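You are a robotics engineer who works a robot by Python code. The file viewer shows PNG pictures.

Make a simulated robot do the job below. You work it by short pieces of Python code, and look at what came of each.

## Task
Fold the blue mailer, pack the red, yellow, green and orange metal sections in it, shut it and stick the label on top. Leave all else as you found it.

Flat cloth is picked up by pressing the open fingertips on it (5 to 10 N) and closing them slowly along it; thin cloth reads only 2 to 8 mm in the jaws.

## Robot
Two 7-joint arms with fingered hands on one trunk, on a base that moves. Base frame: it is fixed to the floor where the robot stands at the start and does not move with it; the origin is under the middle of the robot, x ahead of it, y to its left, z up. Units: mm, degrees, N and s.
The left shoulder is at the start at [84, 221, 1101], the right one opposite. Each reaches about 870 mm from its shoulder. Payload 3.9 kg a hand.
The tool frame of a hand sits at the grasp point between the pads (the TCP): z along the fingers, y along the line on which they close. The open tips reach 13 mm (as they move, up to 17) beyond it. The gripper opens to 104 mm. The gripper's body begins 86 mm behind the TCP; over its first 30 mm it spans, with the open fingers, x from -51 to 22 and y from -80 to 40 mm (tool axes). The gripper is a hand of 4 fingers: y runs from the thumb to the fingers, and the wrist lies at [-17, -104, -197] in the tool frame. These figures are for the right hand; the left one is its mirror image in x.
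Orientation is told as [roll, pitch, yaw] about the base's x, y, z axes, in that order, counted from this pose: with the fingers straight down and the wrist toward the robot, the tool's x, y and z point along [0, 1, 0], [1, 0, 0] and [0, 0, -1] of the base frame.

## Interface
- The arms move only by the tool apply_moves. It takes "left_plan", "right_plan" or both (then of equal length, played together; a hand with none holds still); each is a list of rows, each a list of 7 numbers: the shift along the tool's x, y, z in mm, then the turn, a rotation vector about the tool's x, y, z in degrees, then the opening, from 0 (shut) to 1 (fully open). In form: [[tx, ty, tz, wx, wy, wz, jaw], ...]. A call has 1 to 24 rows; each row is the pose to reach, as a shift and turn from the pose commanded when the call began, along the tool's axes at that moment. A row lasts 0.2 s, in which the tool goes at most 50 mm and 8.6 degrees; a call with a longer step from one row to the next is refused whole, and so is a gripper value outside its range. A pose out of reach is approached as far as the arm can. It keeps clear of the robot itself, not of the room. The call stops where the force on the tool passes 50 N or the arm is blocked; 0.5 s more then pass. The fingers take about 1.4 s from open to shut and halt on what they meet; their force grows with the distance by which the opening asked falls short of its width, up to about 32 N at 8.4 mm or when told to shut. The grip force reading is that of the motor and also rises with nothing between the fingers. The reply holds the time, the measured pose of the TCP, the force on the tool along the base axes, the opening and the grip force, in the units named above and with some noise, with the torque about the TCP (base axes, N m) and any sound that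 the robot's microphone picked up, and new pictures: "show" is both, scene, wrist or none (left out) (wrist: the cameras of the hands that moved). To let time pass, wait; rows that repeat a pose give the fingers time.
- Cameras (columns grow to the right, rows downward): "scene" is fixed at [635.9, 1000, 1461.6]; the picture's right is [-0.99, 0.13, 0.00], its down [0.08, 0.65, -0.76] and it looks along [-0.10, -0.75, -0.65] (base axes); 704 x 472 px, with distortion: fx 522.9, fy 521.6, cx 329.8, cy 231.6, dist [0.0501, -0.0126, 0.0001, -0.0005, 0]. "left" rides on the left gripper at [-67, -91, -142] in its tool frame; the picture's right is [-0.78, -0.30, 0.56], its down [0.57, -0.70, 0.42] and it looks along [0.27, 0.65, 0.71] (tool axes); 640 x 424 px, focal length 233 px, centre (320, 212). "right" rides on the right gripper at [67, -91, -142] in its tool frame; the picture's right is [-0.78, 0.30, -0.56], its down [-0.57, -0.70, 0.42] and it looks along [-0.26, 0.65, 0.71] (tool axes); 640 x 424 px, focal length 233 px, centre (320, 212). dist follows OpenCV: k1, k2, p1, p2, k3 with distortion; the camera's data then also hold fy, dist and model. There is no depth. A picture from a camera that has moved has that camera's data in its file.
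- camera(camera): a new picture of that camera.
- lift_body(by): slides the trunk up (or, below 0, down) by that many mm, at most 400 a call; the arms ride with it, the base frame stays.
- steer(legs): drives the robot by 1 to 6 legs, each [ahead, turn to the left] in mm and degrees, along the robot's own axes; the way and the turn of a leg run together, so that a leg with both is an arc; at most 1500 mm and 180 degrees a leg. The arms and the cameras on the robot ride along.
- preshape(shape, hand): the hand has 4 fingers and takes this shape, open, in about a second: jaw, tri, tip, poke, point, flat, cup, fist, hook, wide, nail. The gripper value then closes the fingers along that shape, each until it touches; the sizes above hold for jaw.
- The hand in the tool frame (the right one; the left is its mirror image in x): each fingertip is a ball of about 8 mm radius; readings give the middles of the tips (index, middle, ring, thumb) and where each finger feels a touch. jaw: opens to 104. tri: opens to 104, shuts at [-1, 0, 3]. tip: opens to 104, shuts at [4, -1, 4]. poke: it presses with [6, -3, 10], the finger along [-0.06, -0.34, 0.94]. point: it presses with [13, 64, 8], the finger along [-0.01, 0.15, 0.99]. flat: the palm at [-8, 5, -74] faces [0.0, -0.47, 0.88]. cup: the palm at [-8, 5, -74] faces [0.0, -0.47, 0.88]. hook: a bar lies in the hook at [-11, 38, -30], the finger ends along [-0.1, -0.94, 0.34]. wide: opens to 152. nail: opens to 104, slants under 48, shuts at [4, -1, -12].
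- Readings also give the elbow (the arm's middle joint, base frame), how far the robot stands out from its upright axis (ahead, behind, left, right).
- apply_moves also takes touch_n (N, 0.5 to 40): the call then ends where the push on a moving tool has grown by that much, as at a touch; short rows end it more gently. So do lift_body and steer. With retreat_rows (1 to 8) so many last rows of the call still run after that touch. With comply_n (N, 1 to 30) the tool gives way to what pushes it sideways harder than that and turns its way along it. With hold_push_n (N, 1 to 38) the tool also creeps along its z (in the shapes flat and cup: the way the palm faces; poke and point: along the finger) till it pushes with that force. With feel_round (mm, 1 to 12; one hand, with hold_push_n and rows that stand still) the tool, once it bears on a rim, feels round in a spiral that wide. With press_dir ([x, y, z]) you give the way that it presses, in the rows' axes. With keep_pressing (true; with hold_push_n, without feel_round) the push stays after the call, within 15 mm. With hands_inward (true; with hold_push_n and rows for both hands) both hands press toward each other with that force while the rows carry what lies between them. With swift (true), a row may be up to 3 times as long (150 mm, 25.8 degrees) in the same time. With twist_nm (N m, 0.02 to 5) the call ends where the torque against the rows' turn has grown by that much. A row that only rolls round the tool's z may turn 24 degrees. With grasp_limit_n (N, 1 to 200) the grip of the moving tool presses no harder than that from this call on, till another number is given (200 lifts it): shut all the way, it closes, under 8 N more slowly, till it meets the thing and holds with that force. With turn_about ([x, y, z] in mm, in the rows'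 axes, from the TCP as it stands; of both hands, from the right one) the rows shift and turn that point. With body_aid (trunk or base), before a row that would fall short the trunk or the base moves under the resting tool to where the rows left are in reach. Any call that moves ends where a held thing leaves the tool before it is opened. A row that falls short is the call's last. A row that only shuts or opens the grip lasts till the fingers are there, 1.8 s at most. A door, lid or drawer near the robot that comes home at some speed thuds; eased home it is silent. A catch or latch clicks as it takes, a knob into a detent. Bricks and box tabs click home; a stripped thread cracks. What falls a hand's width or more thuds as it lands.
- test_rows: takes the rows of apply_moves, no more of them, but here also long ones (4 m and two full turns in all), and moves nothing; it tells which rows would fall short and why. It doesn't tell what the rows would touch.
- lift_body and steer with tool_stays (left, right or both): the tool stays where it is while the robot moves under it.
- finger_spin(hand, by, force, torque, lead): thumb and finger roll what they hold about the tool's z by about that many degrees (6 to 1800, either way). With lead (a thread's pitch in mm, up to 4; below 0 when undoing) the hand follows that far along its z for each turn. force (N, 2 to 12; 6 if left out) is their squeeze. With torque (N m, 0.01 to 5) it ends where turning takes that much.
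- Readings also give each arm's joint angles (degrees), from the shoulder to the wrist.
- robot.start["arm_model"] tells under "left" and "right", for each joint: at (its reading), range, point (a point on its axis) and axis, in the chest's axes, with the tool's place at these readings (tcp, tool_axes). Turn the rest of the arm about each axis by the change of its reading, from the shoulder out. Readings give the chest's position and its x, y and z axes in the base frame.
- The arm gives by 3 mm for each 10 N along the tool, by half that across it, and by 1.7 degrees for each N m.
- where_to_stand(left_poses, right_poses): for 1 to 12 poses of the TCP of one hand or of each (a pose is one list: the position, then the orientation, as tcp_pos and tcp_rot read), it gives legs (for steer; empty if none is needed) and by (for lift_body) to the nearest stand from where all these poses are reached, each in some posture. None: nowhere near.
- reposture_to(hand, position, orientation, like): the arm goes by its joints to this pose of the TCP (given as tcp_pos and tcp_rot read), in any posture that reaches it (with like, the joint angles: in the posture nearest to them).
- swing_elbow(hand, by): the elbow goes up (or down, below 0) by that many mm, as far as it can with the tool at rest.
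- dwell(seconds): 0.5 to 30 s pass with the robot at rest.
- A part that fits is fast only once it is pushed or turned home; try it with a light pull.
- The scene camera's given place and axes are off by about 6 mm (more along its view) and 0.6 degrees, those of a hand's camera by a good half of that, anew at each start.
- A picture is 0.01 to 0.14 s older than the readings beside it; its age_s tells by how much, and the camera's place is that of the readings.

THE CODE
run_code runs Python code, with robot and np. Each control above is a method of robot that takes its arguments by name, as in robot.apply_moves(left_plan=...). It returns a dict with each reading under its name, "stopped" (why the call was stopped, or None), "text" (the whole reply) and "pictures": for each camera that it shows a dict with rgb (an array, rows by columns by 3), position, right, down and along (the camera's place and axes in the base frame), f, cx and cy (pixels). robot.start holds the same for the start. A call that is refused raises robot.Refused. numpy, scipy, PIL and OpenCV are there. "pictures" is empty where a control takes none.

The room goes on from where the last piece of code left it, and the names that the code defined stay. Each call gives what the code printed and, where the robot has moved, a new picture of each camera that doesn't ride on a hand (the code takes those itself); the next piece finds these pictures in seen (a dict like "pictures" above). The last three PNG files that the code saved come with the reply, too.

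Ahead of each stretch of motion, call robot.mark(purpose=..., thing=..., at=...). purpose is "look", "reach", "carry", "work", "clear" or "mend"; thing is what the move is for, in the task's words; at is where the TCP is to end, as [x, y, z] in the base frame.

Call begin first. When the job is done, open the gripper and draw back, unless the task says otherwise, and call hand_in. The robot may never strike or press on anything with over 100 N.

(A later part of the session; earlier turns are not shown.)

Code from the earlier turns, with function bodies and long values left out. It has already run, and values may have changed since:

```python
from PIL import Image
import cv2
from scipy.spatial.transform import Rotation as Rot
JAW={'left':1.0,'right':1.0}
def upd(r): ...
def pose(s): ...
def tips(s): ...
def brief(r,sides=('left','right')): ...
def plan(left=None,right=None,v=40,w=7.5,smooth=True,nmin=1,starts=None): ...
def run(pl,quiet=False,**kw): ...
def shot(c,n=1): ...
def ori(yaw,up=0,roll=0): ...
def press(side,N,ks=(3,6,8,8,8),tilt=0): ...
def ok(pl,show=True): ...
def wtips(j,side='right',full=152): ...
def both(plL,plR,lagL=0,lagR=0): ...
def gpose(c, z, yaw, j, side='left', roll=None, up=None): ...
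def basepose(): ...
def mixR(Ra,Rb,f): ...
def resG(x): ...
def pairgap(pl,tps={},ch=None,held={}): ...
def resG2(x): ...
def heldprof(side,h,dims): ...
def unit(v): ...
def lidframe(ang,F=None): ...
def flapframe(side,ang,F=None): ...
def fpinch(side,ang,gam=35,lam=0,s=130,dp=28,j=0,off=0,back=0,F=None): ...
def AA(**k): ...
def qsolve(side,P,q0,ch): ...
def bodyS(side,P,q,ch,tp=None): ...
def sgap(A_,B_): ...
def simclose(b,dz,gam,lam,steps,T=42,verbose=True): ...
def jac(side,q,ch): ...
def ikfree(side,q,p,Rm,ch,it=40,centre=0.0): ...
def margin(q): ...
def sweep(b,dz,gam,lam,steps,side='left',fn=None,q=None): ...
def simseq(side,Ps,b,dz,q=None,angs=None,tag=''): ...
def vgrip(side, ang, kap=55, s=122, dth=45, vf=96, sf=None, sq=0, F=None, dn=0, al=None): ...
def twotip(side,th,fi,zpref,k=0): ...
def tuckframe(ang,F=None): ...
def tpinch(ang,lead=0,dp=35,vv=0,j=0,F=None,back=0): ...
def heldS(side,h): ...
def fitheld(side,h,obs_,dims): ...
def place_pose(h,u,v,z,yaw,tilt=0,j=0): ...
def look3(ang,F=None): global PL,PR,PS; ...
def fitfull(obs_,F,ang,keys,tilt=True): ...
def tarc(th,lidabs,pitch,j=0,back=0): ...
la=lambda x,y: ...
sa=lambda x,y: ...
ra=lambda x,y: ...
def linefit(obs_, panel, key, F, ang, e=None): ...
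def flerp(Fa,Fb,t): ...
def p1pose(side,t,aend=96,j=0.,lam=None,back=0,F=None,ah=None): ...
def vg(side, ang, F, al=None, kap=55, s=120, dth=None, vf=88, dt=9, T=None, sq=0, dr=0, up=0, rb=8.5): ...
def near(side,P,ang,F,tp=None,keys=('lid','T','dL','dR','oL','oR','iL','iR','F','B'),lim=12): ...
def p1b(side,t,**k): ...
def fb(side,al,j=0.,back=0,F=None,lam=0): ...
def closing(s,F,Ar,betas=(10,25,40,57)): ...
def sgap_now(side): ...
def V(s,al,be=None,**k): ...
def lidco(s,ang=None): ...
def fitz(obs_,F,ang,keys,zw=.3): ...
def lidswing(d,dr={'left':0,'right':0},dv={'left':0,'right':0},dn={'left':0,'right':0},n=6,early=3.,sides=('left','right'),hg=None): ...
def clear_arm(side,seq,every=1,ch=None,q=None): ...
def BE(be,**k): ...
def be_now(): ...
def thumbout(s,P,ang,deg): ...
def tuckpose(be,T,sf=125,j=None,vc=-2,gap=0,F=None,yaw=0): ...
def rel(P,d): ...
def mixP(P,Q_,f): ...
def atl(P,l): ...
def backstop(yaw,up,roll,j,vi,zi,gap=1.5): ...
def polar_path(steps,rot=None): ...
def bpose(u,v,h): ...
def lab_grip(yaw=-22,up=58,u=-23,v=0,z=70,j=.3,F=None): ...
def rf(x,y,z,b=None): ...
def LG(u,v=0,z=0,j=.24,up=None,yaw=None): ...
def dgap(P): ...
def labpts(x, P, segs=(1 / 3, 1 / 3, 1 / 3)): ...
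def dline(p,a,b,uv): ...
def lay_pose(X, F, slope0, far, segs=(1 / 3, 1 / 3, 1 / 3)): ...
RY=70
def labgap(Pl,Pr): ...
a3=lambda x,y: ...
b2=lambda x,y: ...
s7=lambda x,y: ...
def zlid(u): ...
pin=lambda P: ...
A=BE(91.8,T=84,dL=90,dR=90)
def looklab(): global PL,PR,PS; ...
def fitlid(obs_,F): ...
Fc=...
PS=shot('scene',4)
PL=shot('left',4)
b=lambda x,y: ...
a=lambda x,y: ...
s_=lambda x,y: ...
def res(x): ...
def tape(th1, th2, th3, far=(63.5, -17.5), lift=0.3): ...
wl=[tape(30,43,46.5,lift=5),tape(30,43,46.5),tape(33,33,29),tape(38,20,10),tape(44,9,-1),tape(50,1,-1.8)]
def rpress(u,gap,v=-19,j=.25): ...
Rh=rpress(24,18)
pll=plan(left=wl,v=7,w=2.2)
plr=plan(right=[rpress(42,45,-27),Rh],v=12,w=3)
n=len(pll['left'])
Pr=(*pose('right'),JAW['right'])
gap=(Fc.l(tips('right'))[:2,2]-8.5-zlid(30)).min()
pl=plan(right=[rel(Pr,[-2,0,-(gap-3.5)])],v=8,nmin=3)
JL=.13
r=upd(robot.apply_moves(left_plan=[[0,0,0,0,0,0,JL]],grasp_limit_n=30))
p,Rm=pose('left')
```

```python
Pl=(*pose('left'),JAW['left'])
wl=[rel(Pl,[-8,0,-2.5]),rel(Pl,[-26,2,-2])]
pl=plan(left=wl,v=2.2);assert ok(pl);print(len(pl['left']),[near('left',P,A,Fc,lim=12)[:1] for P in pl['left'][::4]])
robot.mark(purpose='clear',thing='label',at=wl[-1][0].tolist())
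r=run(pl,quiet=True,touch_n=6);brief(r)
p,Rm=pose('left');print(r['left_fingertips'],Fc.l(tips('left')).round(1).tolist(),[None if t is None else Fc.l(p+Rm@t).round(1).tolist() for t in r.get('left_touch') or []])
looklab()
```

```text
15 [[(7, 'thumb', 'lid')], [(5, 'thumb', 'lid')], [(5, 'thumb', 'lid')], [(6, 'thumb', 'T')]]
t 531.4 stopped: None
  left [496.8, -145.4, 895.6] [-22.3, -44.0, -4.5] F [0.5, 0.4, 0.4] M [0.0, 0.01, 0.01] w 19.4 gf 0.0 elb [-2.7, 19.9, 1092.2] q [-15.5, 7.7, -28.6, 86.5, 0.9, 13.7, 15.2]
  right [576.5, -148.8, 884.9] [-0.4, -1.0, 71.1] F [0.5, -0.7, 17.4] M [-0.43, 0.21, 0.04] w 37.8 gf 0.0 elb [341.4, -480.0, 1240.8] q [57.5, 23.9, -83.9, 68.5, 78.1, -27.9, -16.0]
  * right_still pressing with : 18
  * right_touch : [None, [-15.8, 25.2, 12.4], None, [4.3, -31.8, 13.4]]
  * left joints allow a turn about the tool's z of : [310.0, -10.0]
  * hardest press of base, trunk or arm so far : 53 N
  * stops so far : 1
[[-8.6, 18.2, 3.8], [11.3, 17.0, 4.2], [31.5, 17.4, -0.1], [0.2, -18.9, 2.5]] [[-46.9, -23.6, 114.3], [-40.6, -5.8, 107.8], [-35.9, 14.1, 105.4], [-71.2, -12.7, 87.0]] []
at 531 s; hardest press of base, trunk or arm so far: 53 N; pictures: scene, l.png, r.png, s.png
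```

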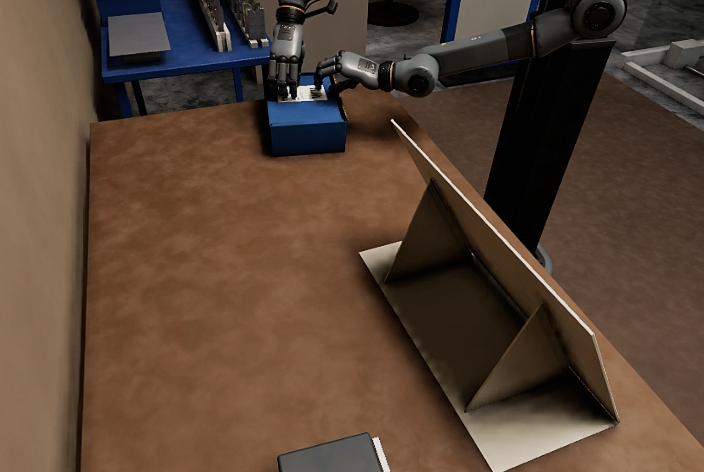

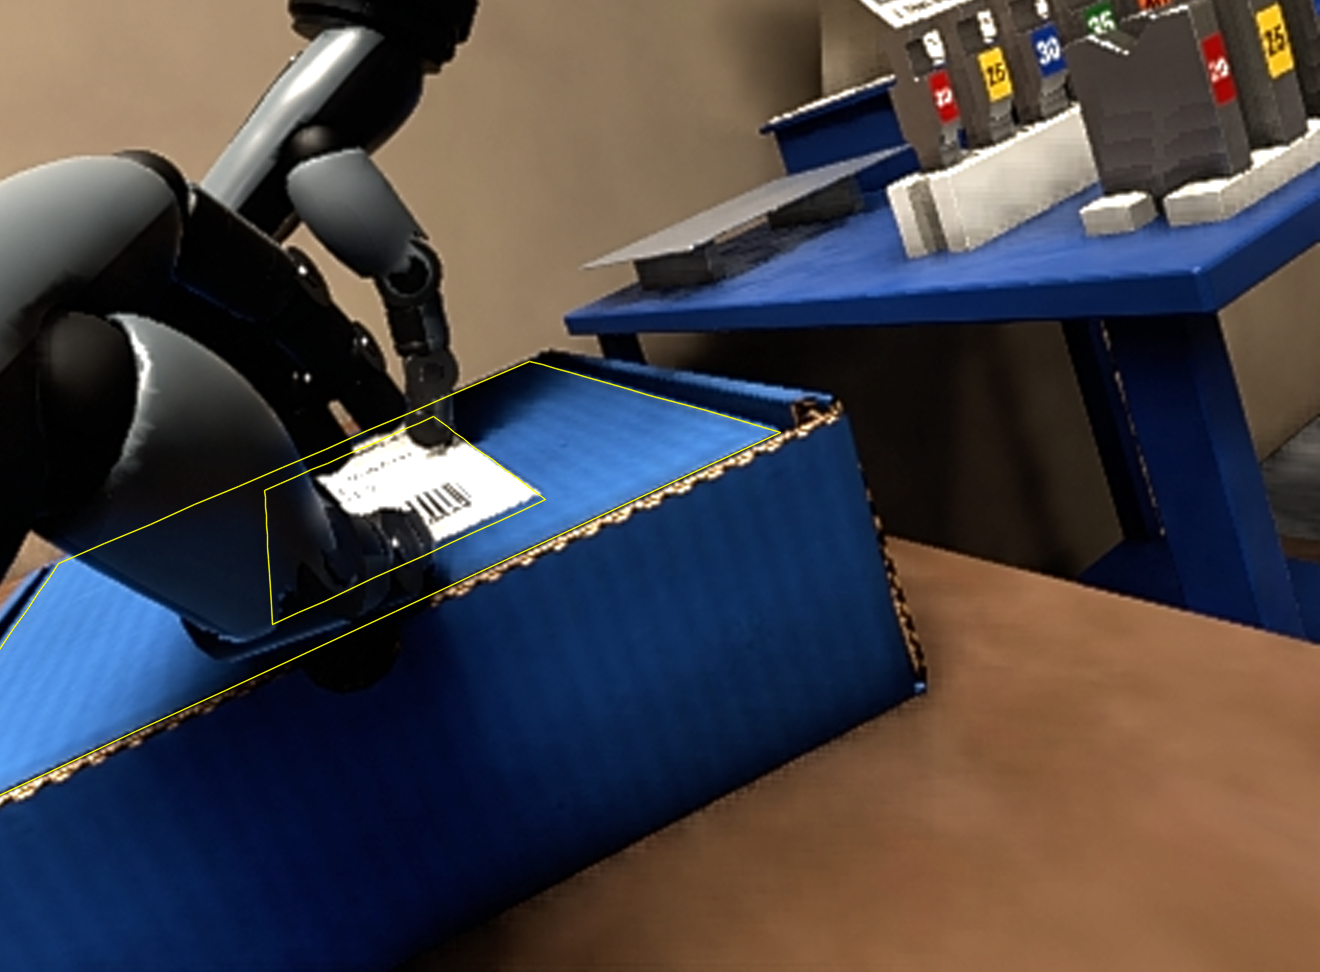

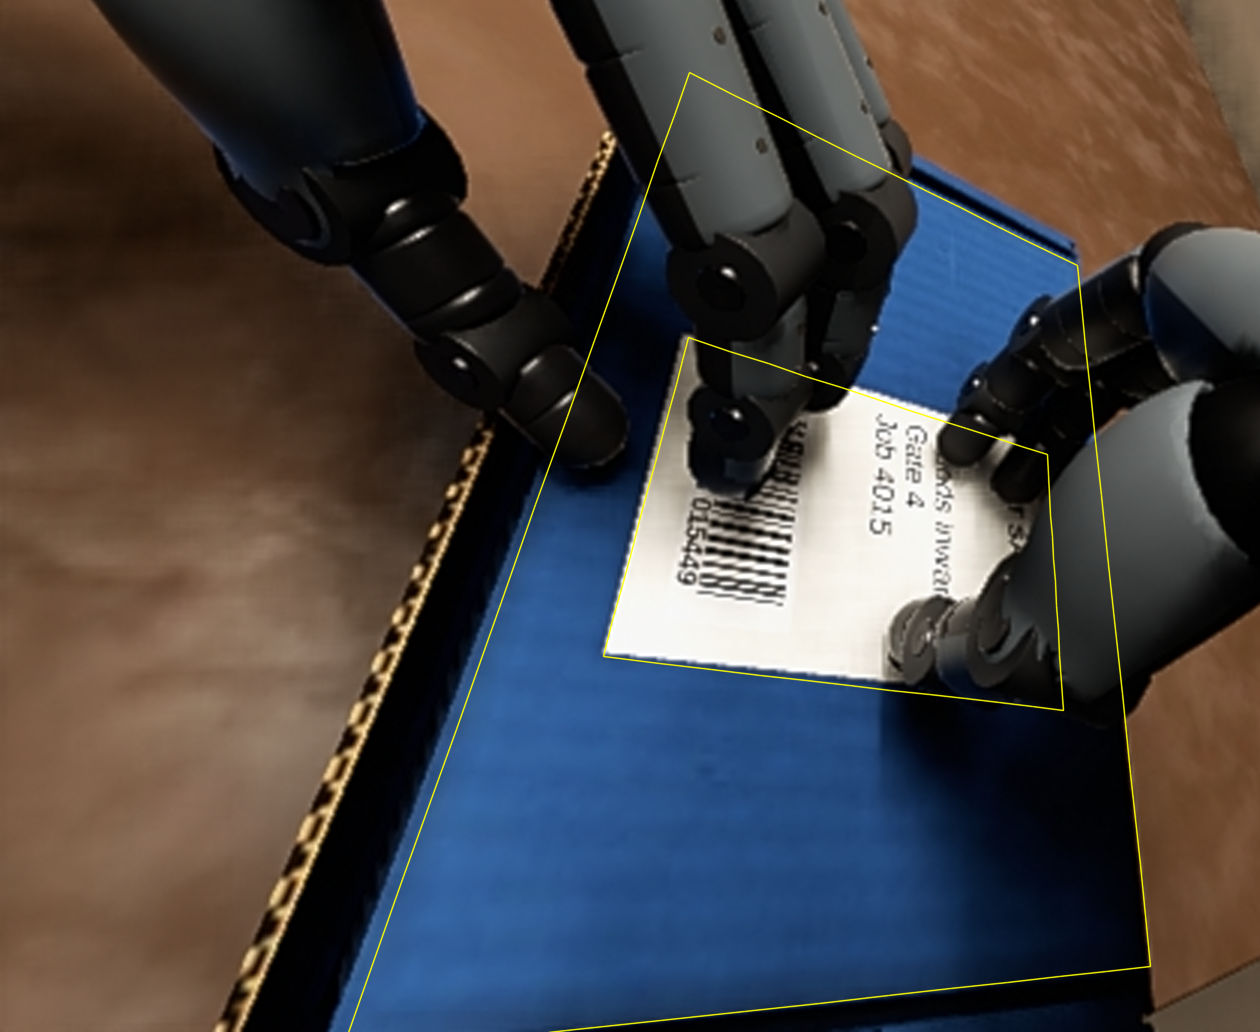

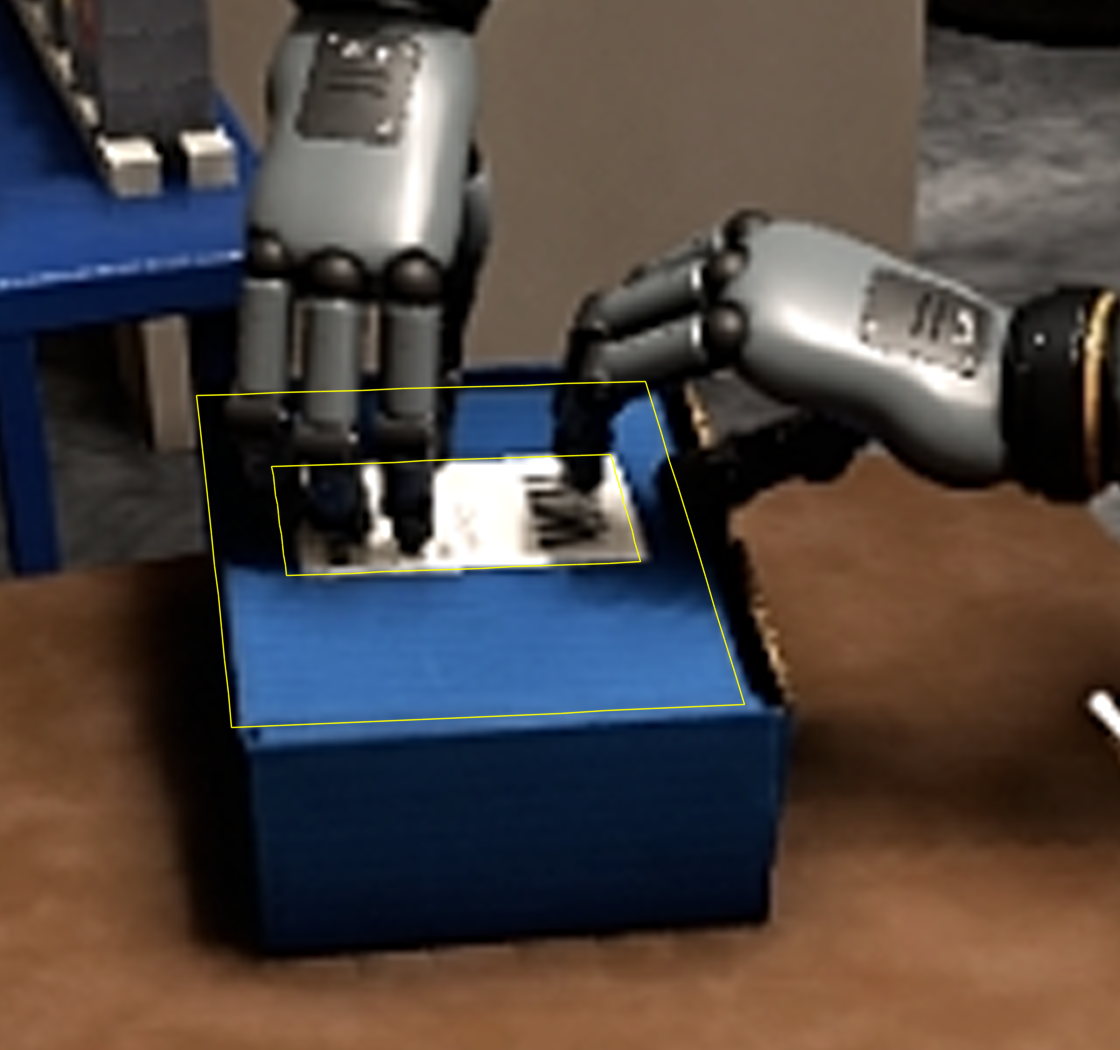

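```python
hd=basepose()[2];Pl=(*pose('left'),JAW['left']);Pr=(*pose('right'),JAW['right'])
TL=(rf(470,215,1045),ori(hd-15,35,0),.65)
pll=plan(left=[(Pl[0]+Fc.R@[-12,14,35],mixR(Pl[1],TL[1],.15),.15),TL],v=34,w=7)
Rm_=Rot.from_rotvec(Pr[1][:,1]*np.radians(0)).as_matrix()@Pr[1]
def over(u,gap):
    P=gpose(Fc.w(np.array([u,-19.5,0.]))[:2],Fc.o[2]+zlid(u)+9.5+gap,Fc.th+RY,.25,'right',roll=-1.2,up=1.0);return P
def hop(u):
    Pr=(*pose('right'),JAW['right']);T=over(u,2.5);a_=rel(Pr,[0,0,7]);m_=mixP(a_,over(u,8),.5);return plan(right=[a_,(m_[0]+[0,0,3],m_[1],m_[2]),over(u,7),T],v=9,w=3,nmin=4)
plr=hop(41);pl=both(pll,plr);print(len(pl['left']),pairgap(pl),clear_arm('left',pll['left'],2)[0],[near('left',P,A,Fc,lim=8)[:1] for P in pll['left'][:3]]);assert ok(pl)
print(Fc.l(plr['right'][-1][0]+wtips(.25)@plr['right'][-1][1].T).round(1).tolist())
robot.mark(purpose='work',thing='label',at=over(41,0)[0].tolist())
r=run(pl,quiet=True);assert not r['stopped']
def spot(N=20):
    global r
    r=press('right',N,ks=(2,4,5,5,5,5));p,Rm=pose('right');print([None if t is None else Fc.l(p+Rm@t).round(1).tolist() for t in r.get('right_touch') or []])
spot()
looklab()
```

```text
10 [40, 42, 48, 55, 70, 86, 105, 127, 143, 151] [(0, 287, 77, 31, 0), (2, 291, 107, 32, 0), (4, 291, 149, 32, 0), (6, 282, 182, 21, 0), (8, 263, 202, 16, 0), (9, 258, 206, 15, 0)] [[(5, 'thumb', 'T')], [], []]
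[[36.1, 10.8, 91.0], [55.1, 4.2, 90.6], [74.3, -2.9, 95.0], [26.0, -42.7, 91.1]]
t 535.3 stopped: None
  right [588.9, -149.1, 886.0] [-0.8, -0.5, 70.4] F [-3.5, -2.0, 19.7] M [-0.5, 0.21, -0.07] w 36.6 gf 0.0 elb [341.0, -472.1, 1236.8] q [58.0, 21.9, -82.7, 64.4, 80.4, -28.8, -19.0]
  * left_mean force : [0.11, -0.04, -0.3]
  * right_mean force : [-3.6, -1.77, 21.22]
  * right_still pressing with : 20
  * right_touch : [None, [-16.6, 24.6, 13.5], None, [3.2, -31.8, 13.3]]
  * right joints allow a turn about the tool's z of : [0.0, 0.0]
  * hardest press of base, trunk or arm so far : 53 N
  * stops so far : 1
[None, [57.1, -0.7, 79.2], None, [18.9, -46.6, 78.7]]
at 535 s; hardest press of base, trunk or arm so far: 53 N; pictures: scene, l.png, r.png, s.png
```

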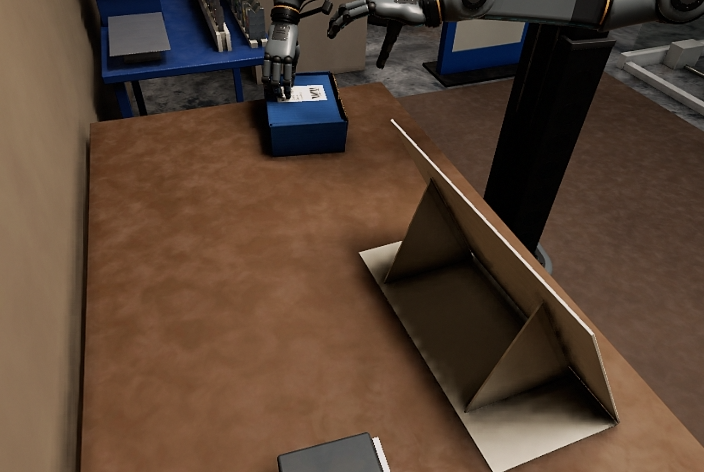

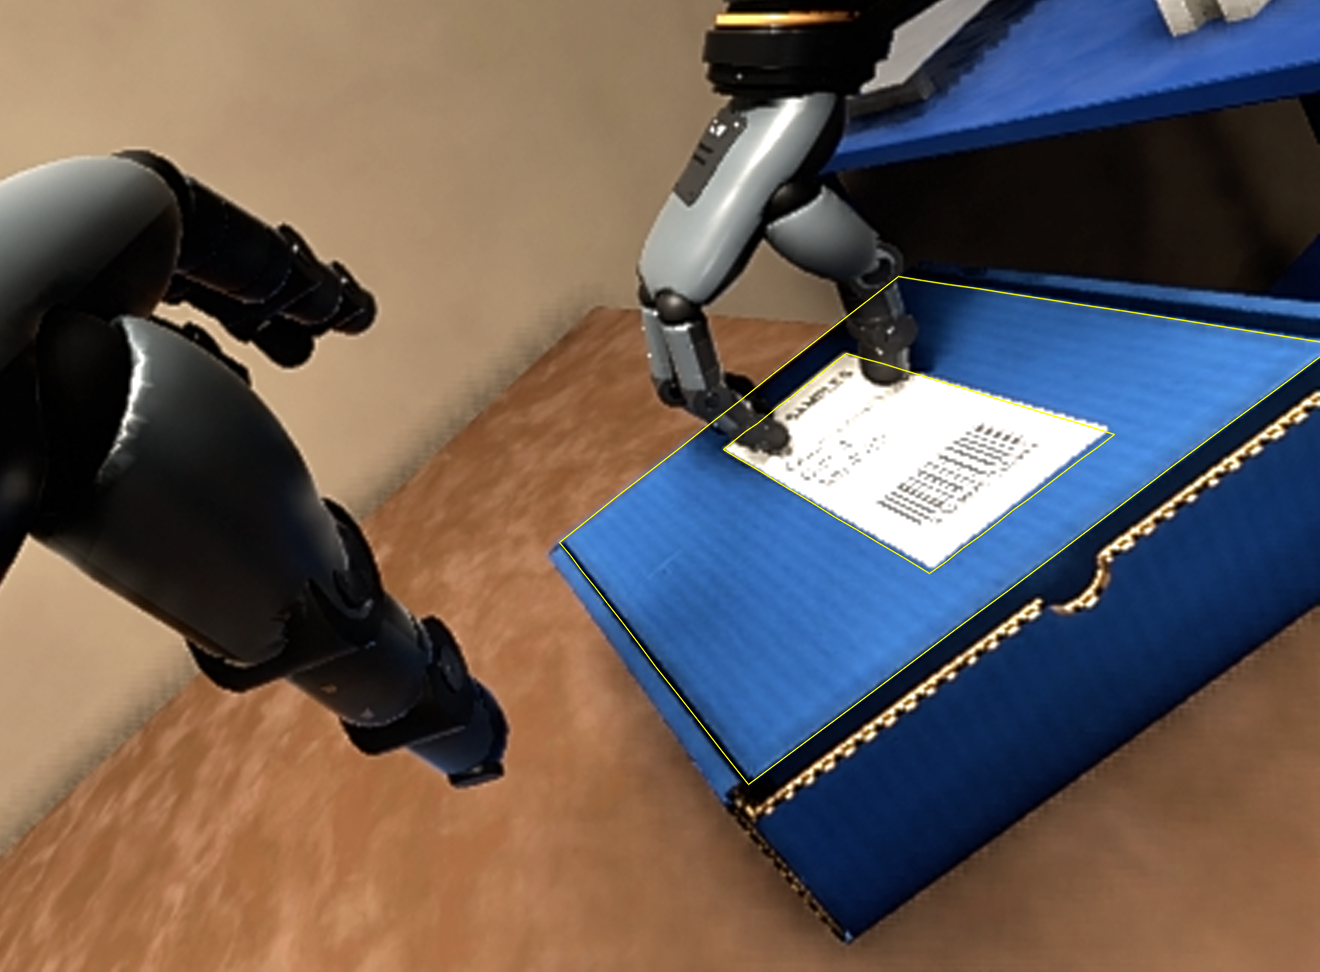

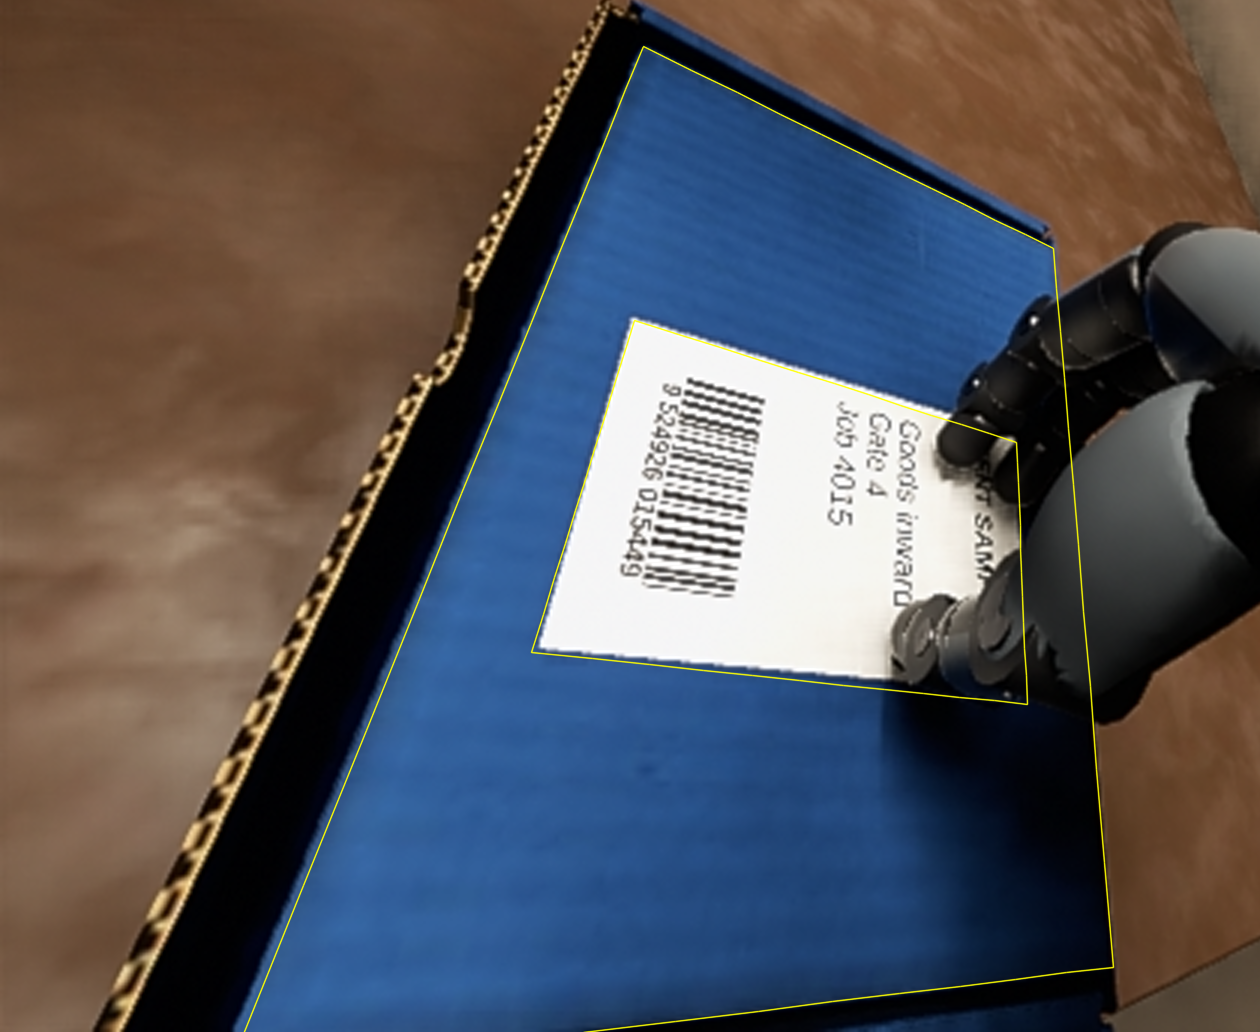

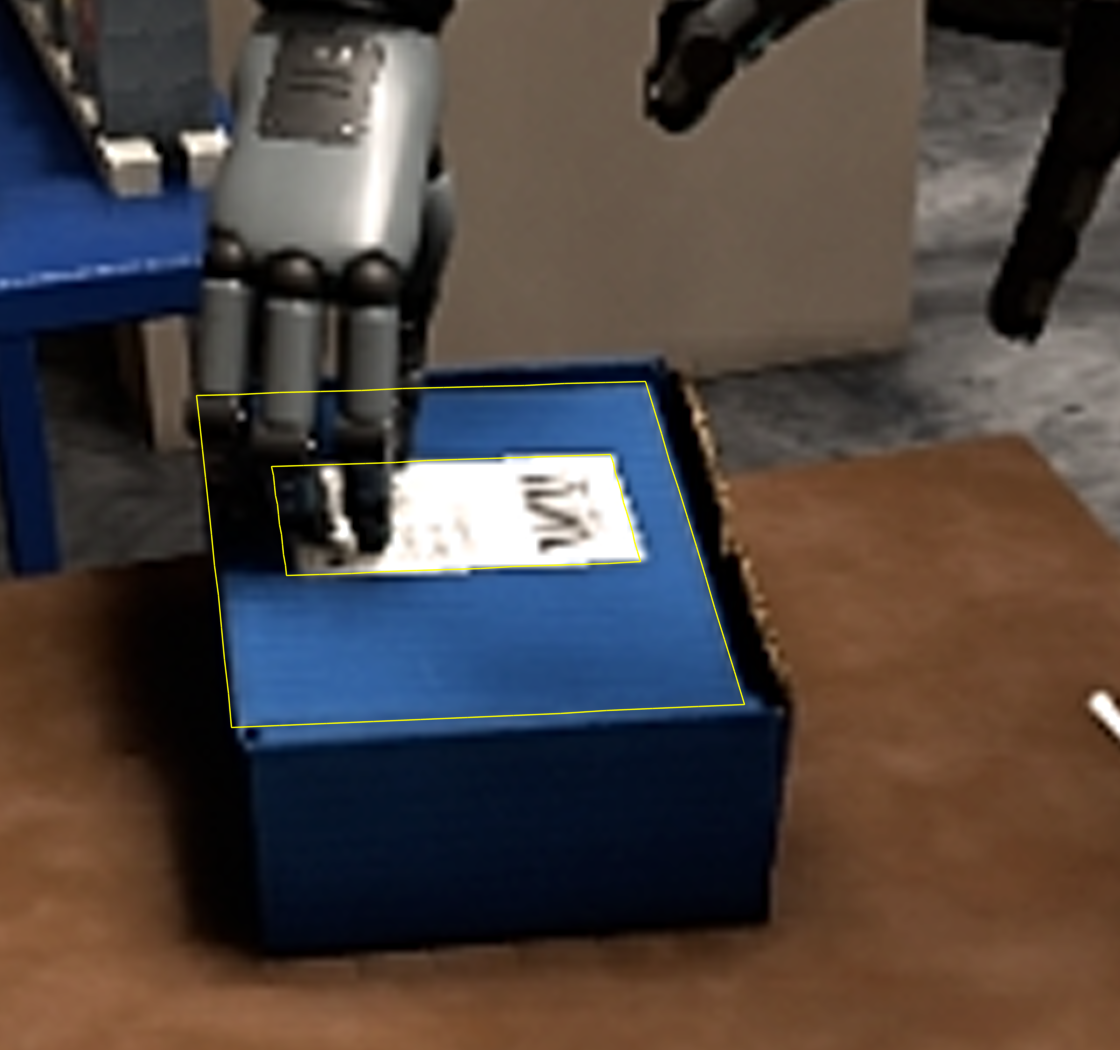

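```python
def over(u,gap,roll=-5):
    return gpose(Fc.w(np.array([u,-19.5,0.]))[:2],Fc.o[2]+zlid(u)+10.5+gap,Fc.th+RY,.25,'right',roll=roll,up=.5)
plr=hop(-22);assert ok(plr)
print(Fc.l(plr['right'][-1][0]+wtips(.25)@plr['right'][-1][1].T).round(1).tolist(),clear_arm('right',plr['right'],3)[0],pairgap({'left':[(*pose('left'),JAW['left'])]*len(plr['right']),'right':plr['right']}))
robot.mark(purpose='work',thing='label',at=over(-22,0)[0].tolist())
r=run(plr,quiet=True);assert not r['stopped']
r=press('right',18,ks=(2,4,5,5,5,5,5,5));p,Rm=pose('right');print([None if t is None else Fc.l(p+Rm@t).round(1).tolist() for t in r.get('right_touch') or []])
looklab()
```

```text
[[-26.6, 10.6, 89.2], [-7.6, 4.0, 90.2], [11.2, -2.9, 95.9], [-36.8, -42.8, 90.4]] [(0, 450, 78, 45, 0), (3, 444, 87, 49, 0), (6, 433, 88, 52, 0), (9, 426, 82, 53, 0), (10, 426, 79, 53, 0)] [153, 151, 146, 141, 137, 133, 130, 128, 127, 129, 131]
t 539.6 stopped: None
  right [530.2, -148.9, 885.4] [-5.2, -1.0, 71.0] F [2.3, -2.0, 18.6] M [-0.36, 0.19, 0.11] w 38.3 gf 0.0 elb [318.4, -521.8, 1215.9] q [49.5, 29.5, -83.3, 83.0, 47.6, -29.0, 5.9]
  * left_mean force : [0.1, -0.25, -0.15]
  * right_mean force : [2.6, -1.6, 18.72]
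  * right_still pressing with : 18
  * right_touch : [[13.1, 27.7, 13.5], None, None, [4.2, -31.6, 12.7]]
  * right joints allow a turn about the tool's z of : [90.0, -10.0]
  * hardest press of base, trunk or arm so far : 53 N
  * stops so far : 1
[[-27.6, 13.3, 77.5], None, None, [-39.4, -45.5, 78.1]]
at 540 s; hardest press of base, trunk or arm so far: 53 N; pictures: scene, l.png, r.png, s.png
```

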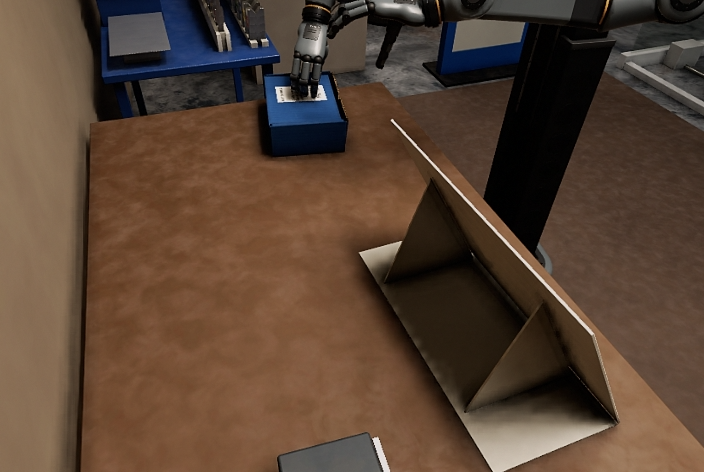

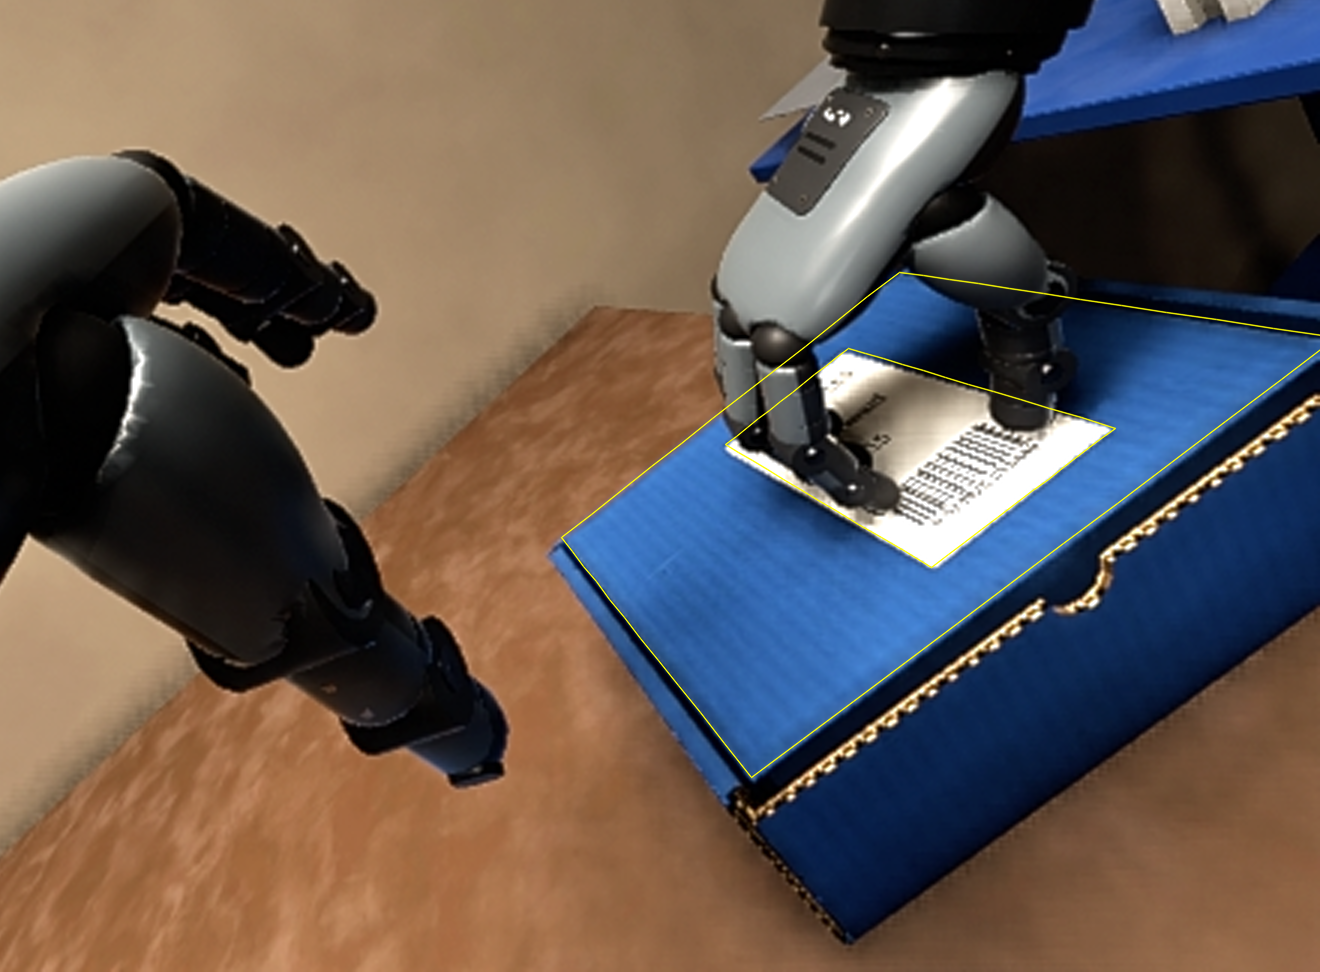

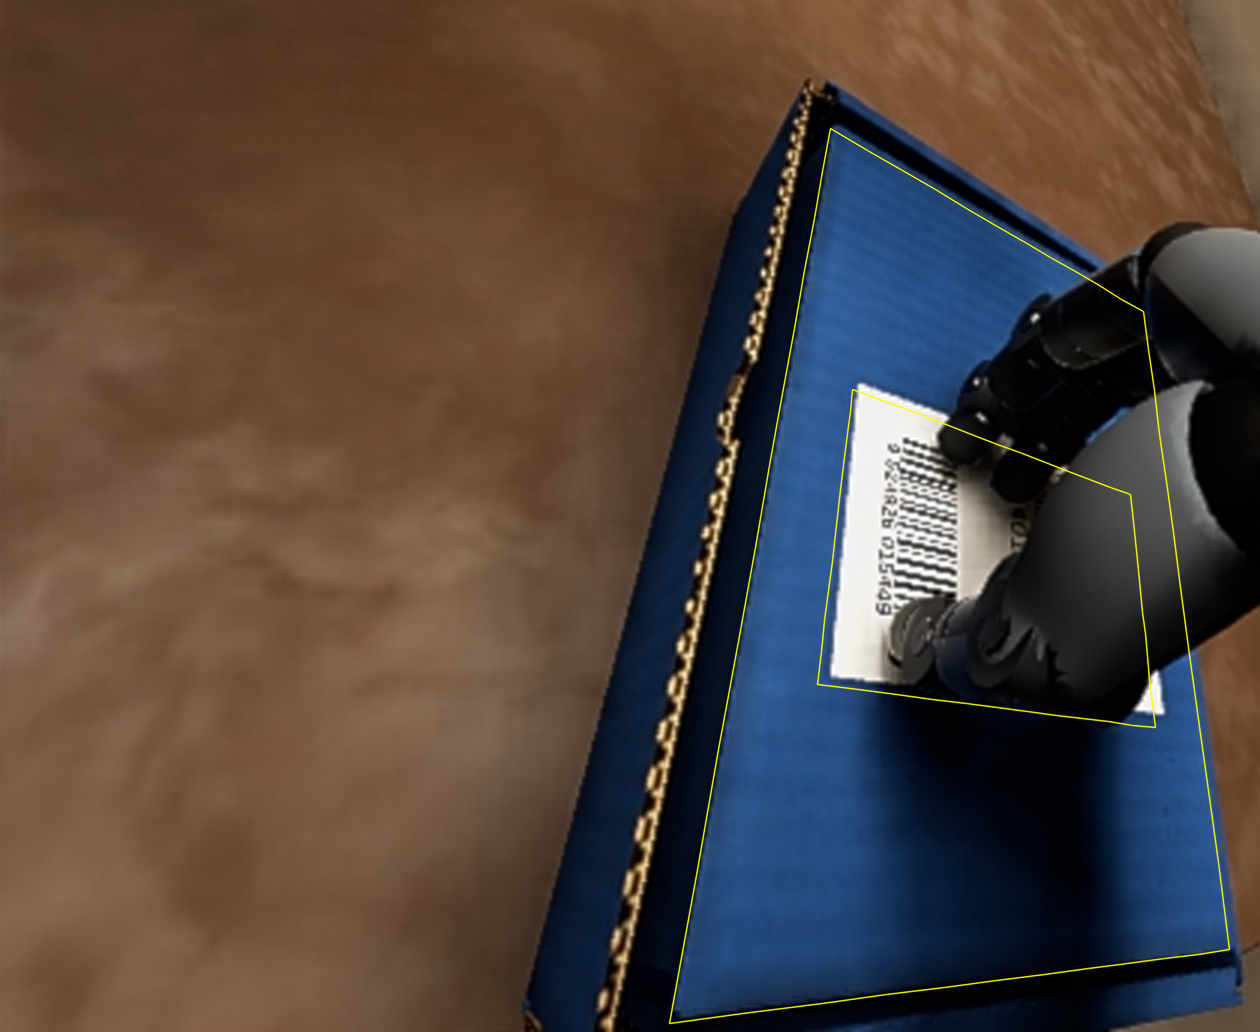

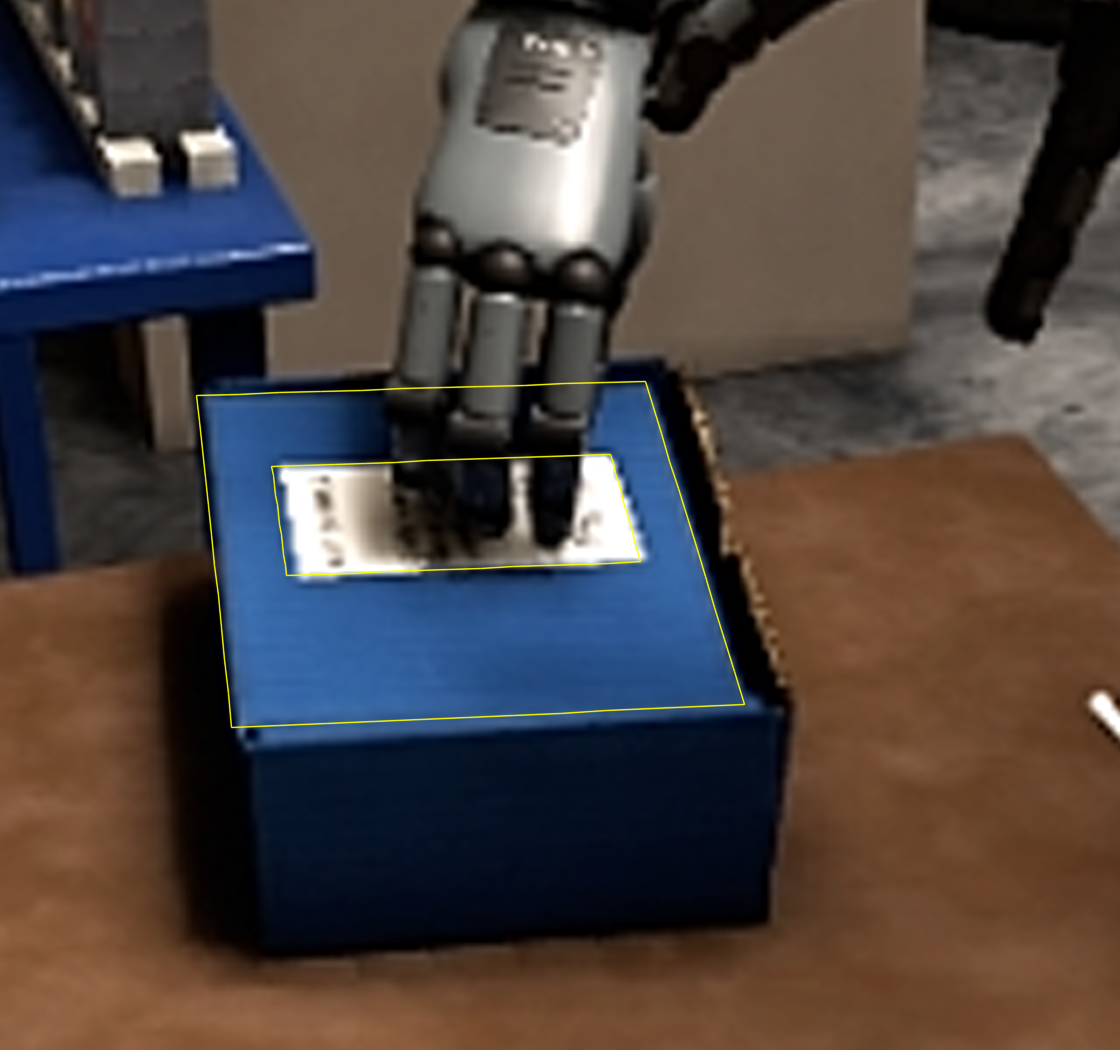

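```python
PL0,PS0=PL,PS
p,Rm=pose('right');dn=Rm.T@[0,0,-1];du=Rm.T@Fc.R[:,0]
robot.mark(purpose='work',thing='label',at=(p+Fc.R[:,0]*8).tolist())
rows=[[*(du*k),0,0,0,JAW['right']] for k in(0,0,2,4,6,8)]
r=upd(robot.apply_moves(right_plan=rows,hold_push_n=6,keep_pressing=True,press_dir=dn.tolist()));brief(r,['right'])
p,Rm=pose('right');print([None if t is None else Fc.l(p+Rm@t).round(1).tolist() for t in r.get('right_touch') or []])
PL=shot('left',4);PS=shot('scene',4)
def shift(a_,b_,u0,v0,u1,v1):
    g=lambda p:p['rgb'].astype(np.float32).mean(2);T=g(a_)[v0:v1,u0:u1];I=g(b_)[v0:v1,u0:u1]
    w=np.eye(2,3,dtype=np.float32);cv2.findTransformECC(T,I,w,cv2.MOTION_TRANSLATION,(3,200,1e-5),None,3);return w[:,2].round(2)
print('label corner',shift(PL0,PL,498,276,526,298),'notch',shift(PL0,PL,540,278,580,312),'box corner',shift(PL0,PL,435,350,470,385),'table corner',shift(PL0,PL,380,192,420,215))
Image.fromarray(np.hstack([cv2.resize(q['rgb'][180:424,370:640].astype(np.uint8),None,fx=2.5,fy=2.5,interpolation=cv2.INTER_CUBIC) for q in(PL0,PL)])).save('l.png')
```

```text
t 541.3 stopped: None
  right [534.8, -148.9, 884.3] [-4.8, -1.3, 71.1] F [-1.9, 0.7, 5.4] M [-0.11, 0.1, -0.04] w 39.8 gf 0.1 elb [319.3, -518.4, 1218.1] q [50.0, 29.5, -83.3, 82.4, 49.2, -28.4, 4.8]
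  * right_still pressing with : 6
  * right_touch : [[14.0, 27.5, 13.2], None, None, [5.9, -33.3, 12.9]]
  * right joints allow a turn about the tool's z of : [90.0, -10.0]
  * hardest press of base, trunk or arm so far : 53 N
  * stops so far : 1
[[-24.1, 13.5, 76.9], None, None, [-37.0, -46.5, 76.5]]
label corner [ 0.7 -0.3] notch [ 1.  -0.3] box corner [ 0.6 -0.1] table corner [-0.1 -0.2]
at 541 s; hardest press of base, trunk or arm so far: 53 N; pictures: scene, l.png
```

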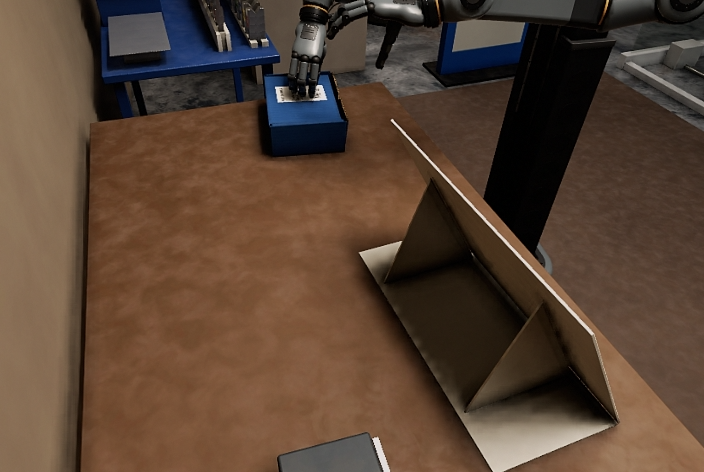

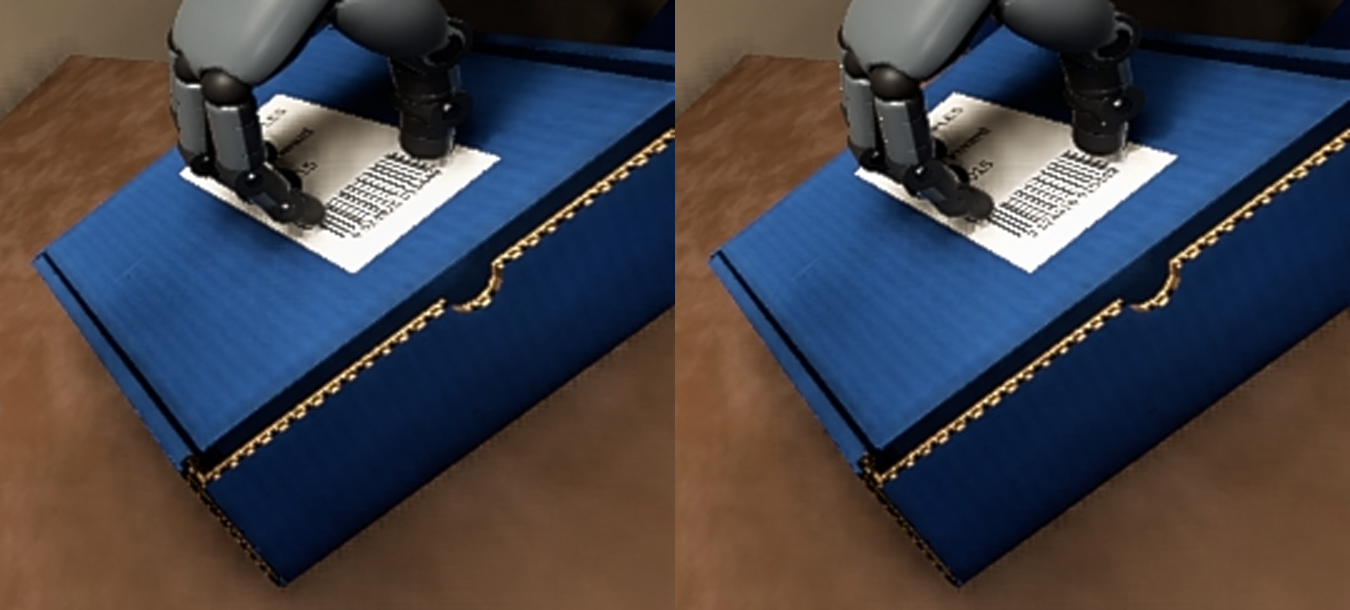

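```python
p,Rm=pose('right');dn=Rm.T@[0,0,-1];du=Rm.T@(Fc.R[:,0]+[0,0,.03])
ks=[3,8,15,23,31,39,47,55,63,70,75,77]
rows=[[*(du*k),0,0,0,JAW['right']] for k in ks]
print(robot.test_rows(right_plan=rows)['text'].split('\n')[0])
robot.mark(purpose='work',thing='label',at=(p+Fc.R[:,0]*77).tolist())
r=upd(robot.apply_moves(right_plan=rows,hold_push_n=10,press_dir=dn.tolist()));brief(r,['right'])
p,Rm=pose('right');print([None if t is None else Fc.l(p+Rm@t).round(1).tolist() for t in r.get('right_touch') or []])
looklab()
print('label corner',shift(PL0,PL,498,276,526,298),'notch',shift(PL0,PL,540,278,580,312),'box corner',shift(PL0,PL,435,350,470,385),'table corner',shift(PL0,PL,380,192,420,215))
```

```text
every row is in reach
t 544.2 stopped: None
  right [611.0, -146.5, 886.3] [-4.8, -1.1, 70.9] F [-3.9, 1.3, 11.0] M [-0.27, 0.22, -0.13] w 38.5 gf 0.0 elb [347.5, -459.5, 1242.4] q [58.8, 19.8, -83.1, 60.5, 78.7, -26.9, -20.6]
  * right_touch : [None, None, None, [4.8, -31.4, 13.1]]
  * right joints allow a turn about the tool's z of : [0.0, 0.0]
  * hardest press of base, trunk or arm so far : 53 N
  * stops so far : 1
[None, None, None, [40.8, -43.7, 78.5]]
label corner [-3.8 -2.2] notch [-0.1 -0.3] box corner [-0.1 -0.5] table corner [-2.9  0.4]
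at 544 s; hardest press of base, trunk or arm so far: 53 N; pictures: scene, l.png, r.png, s.png
```

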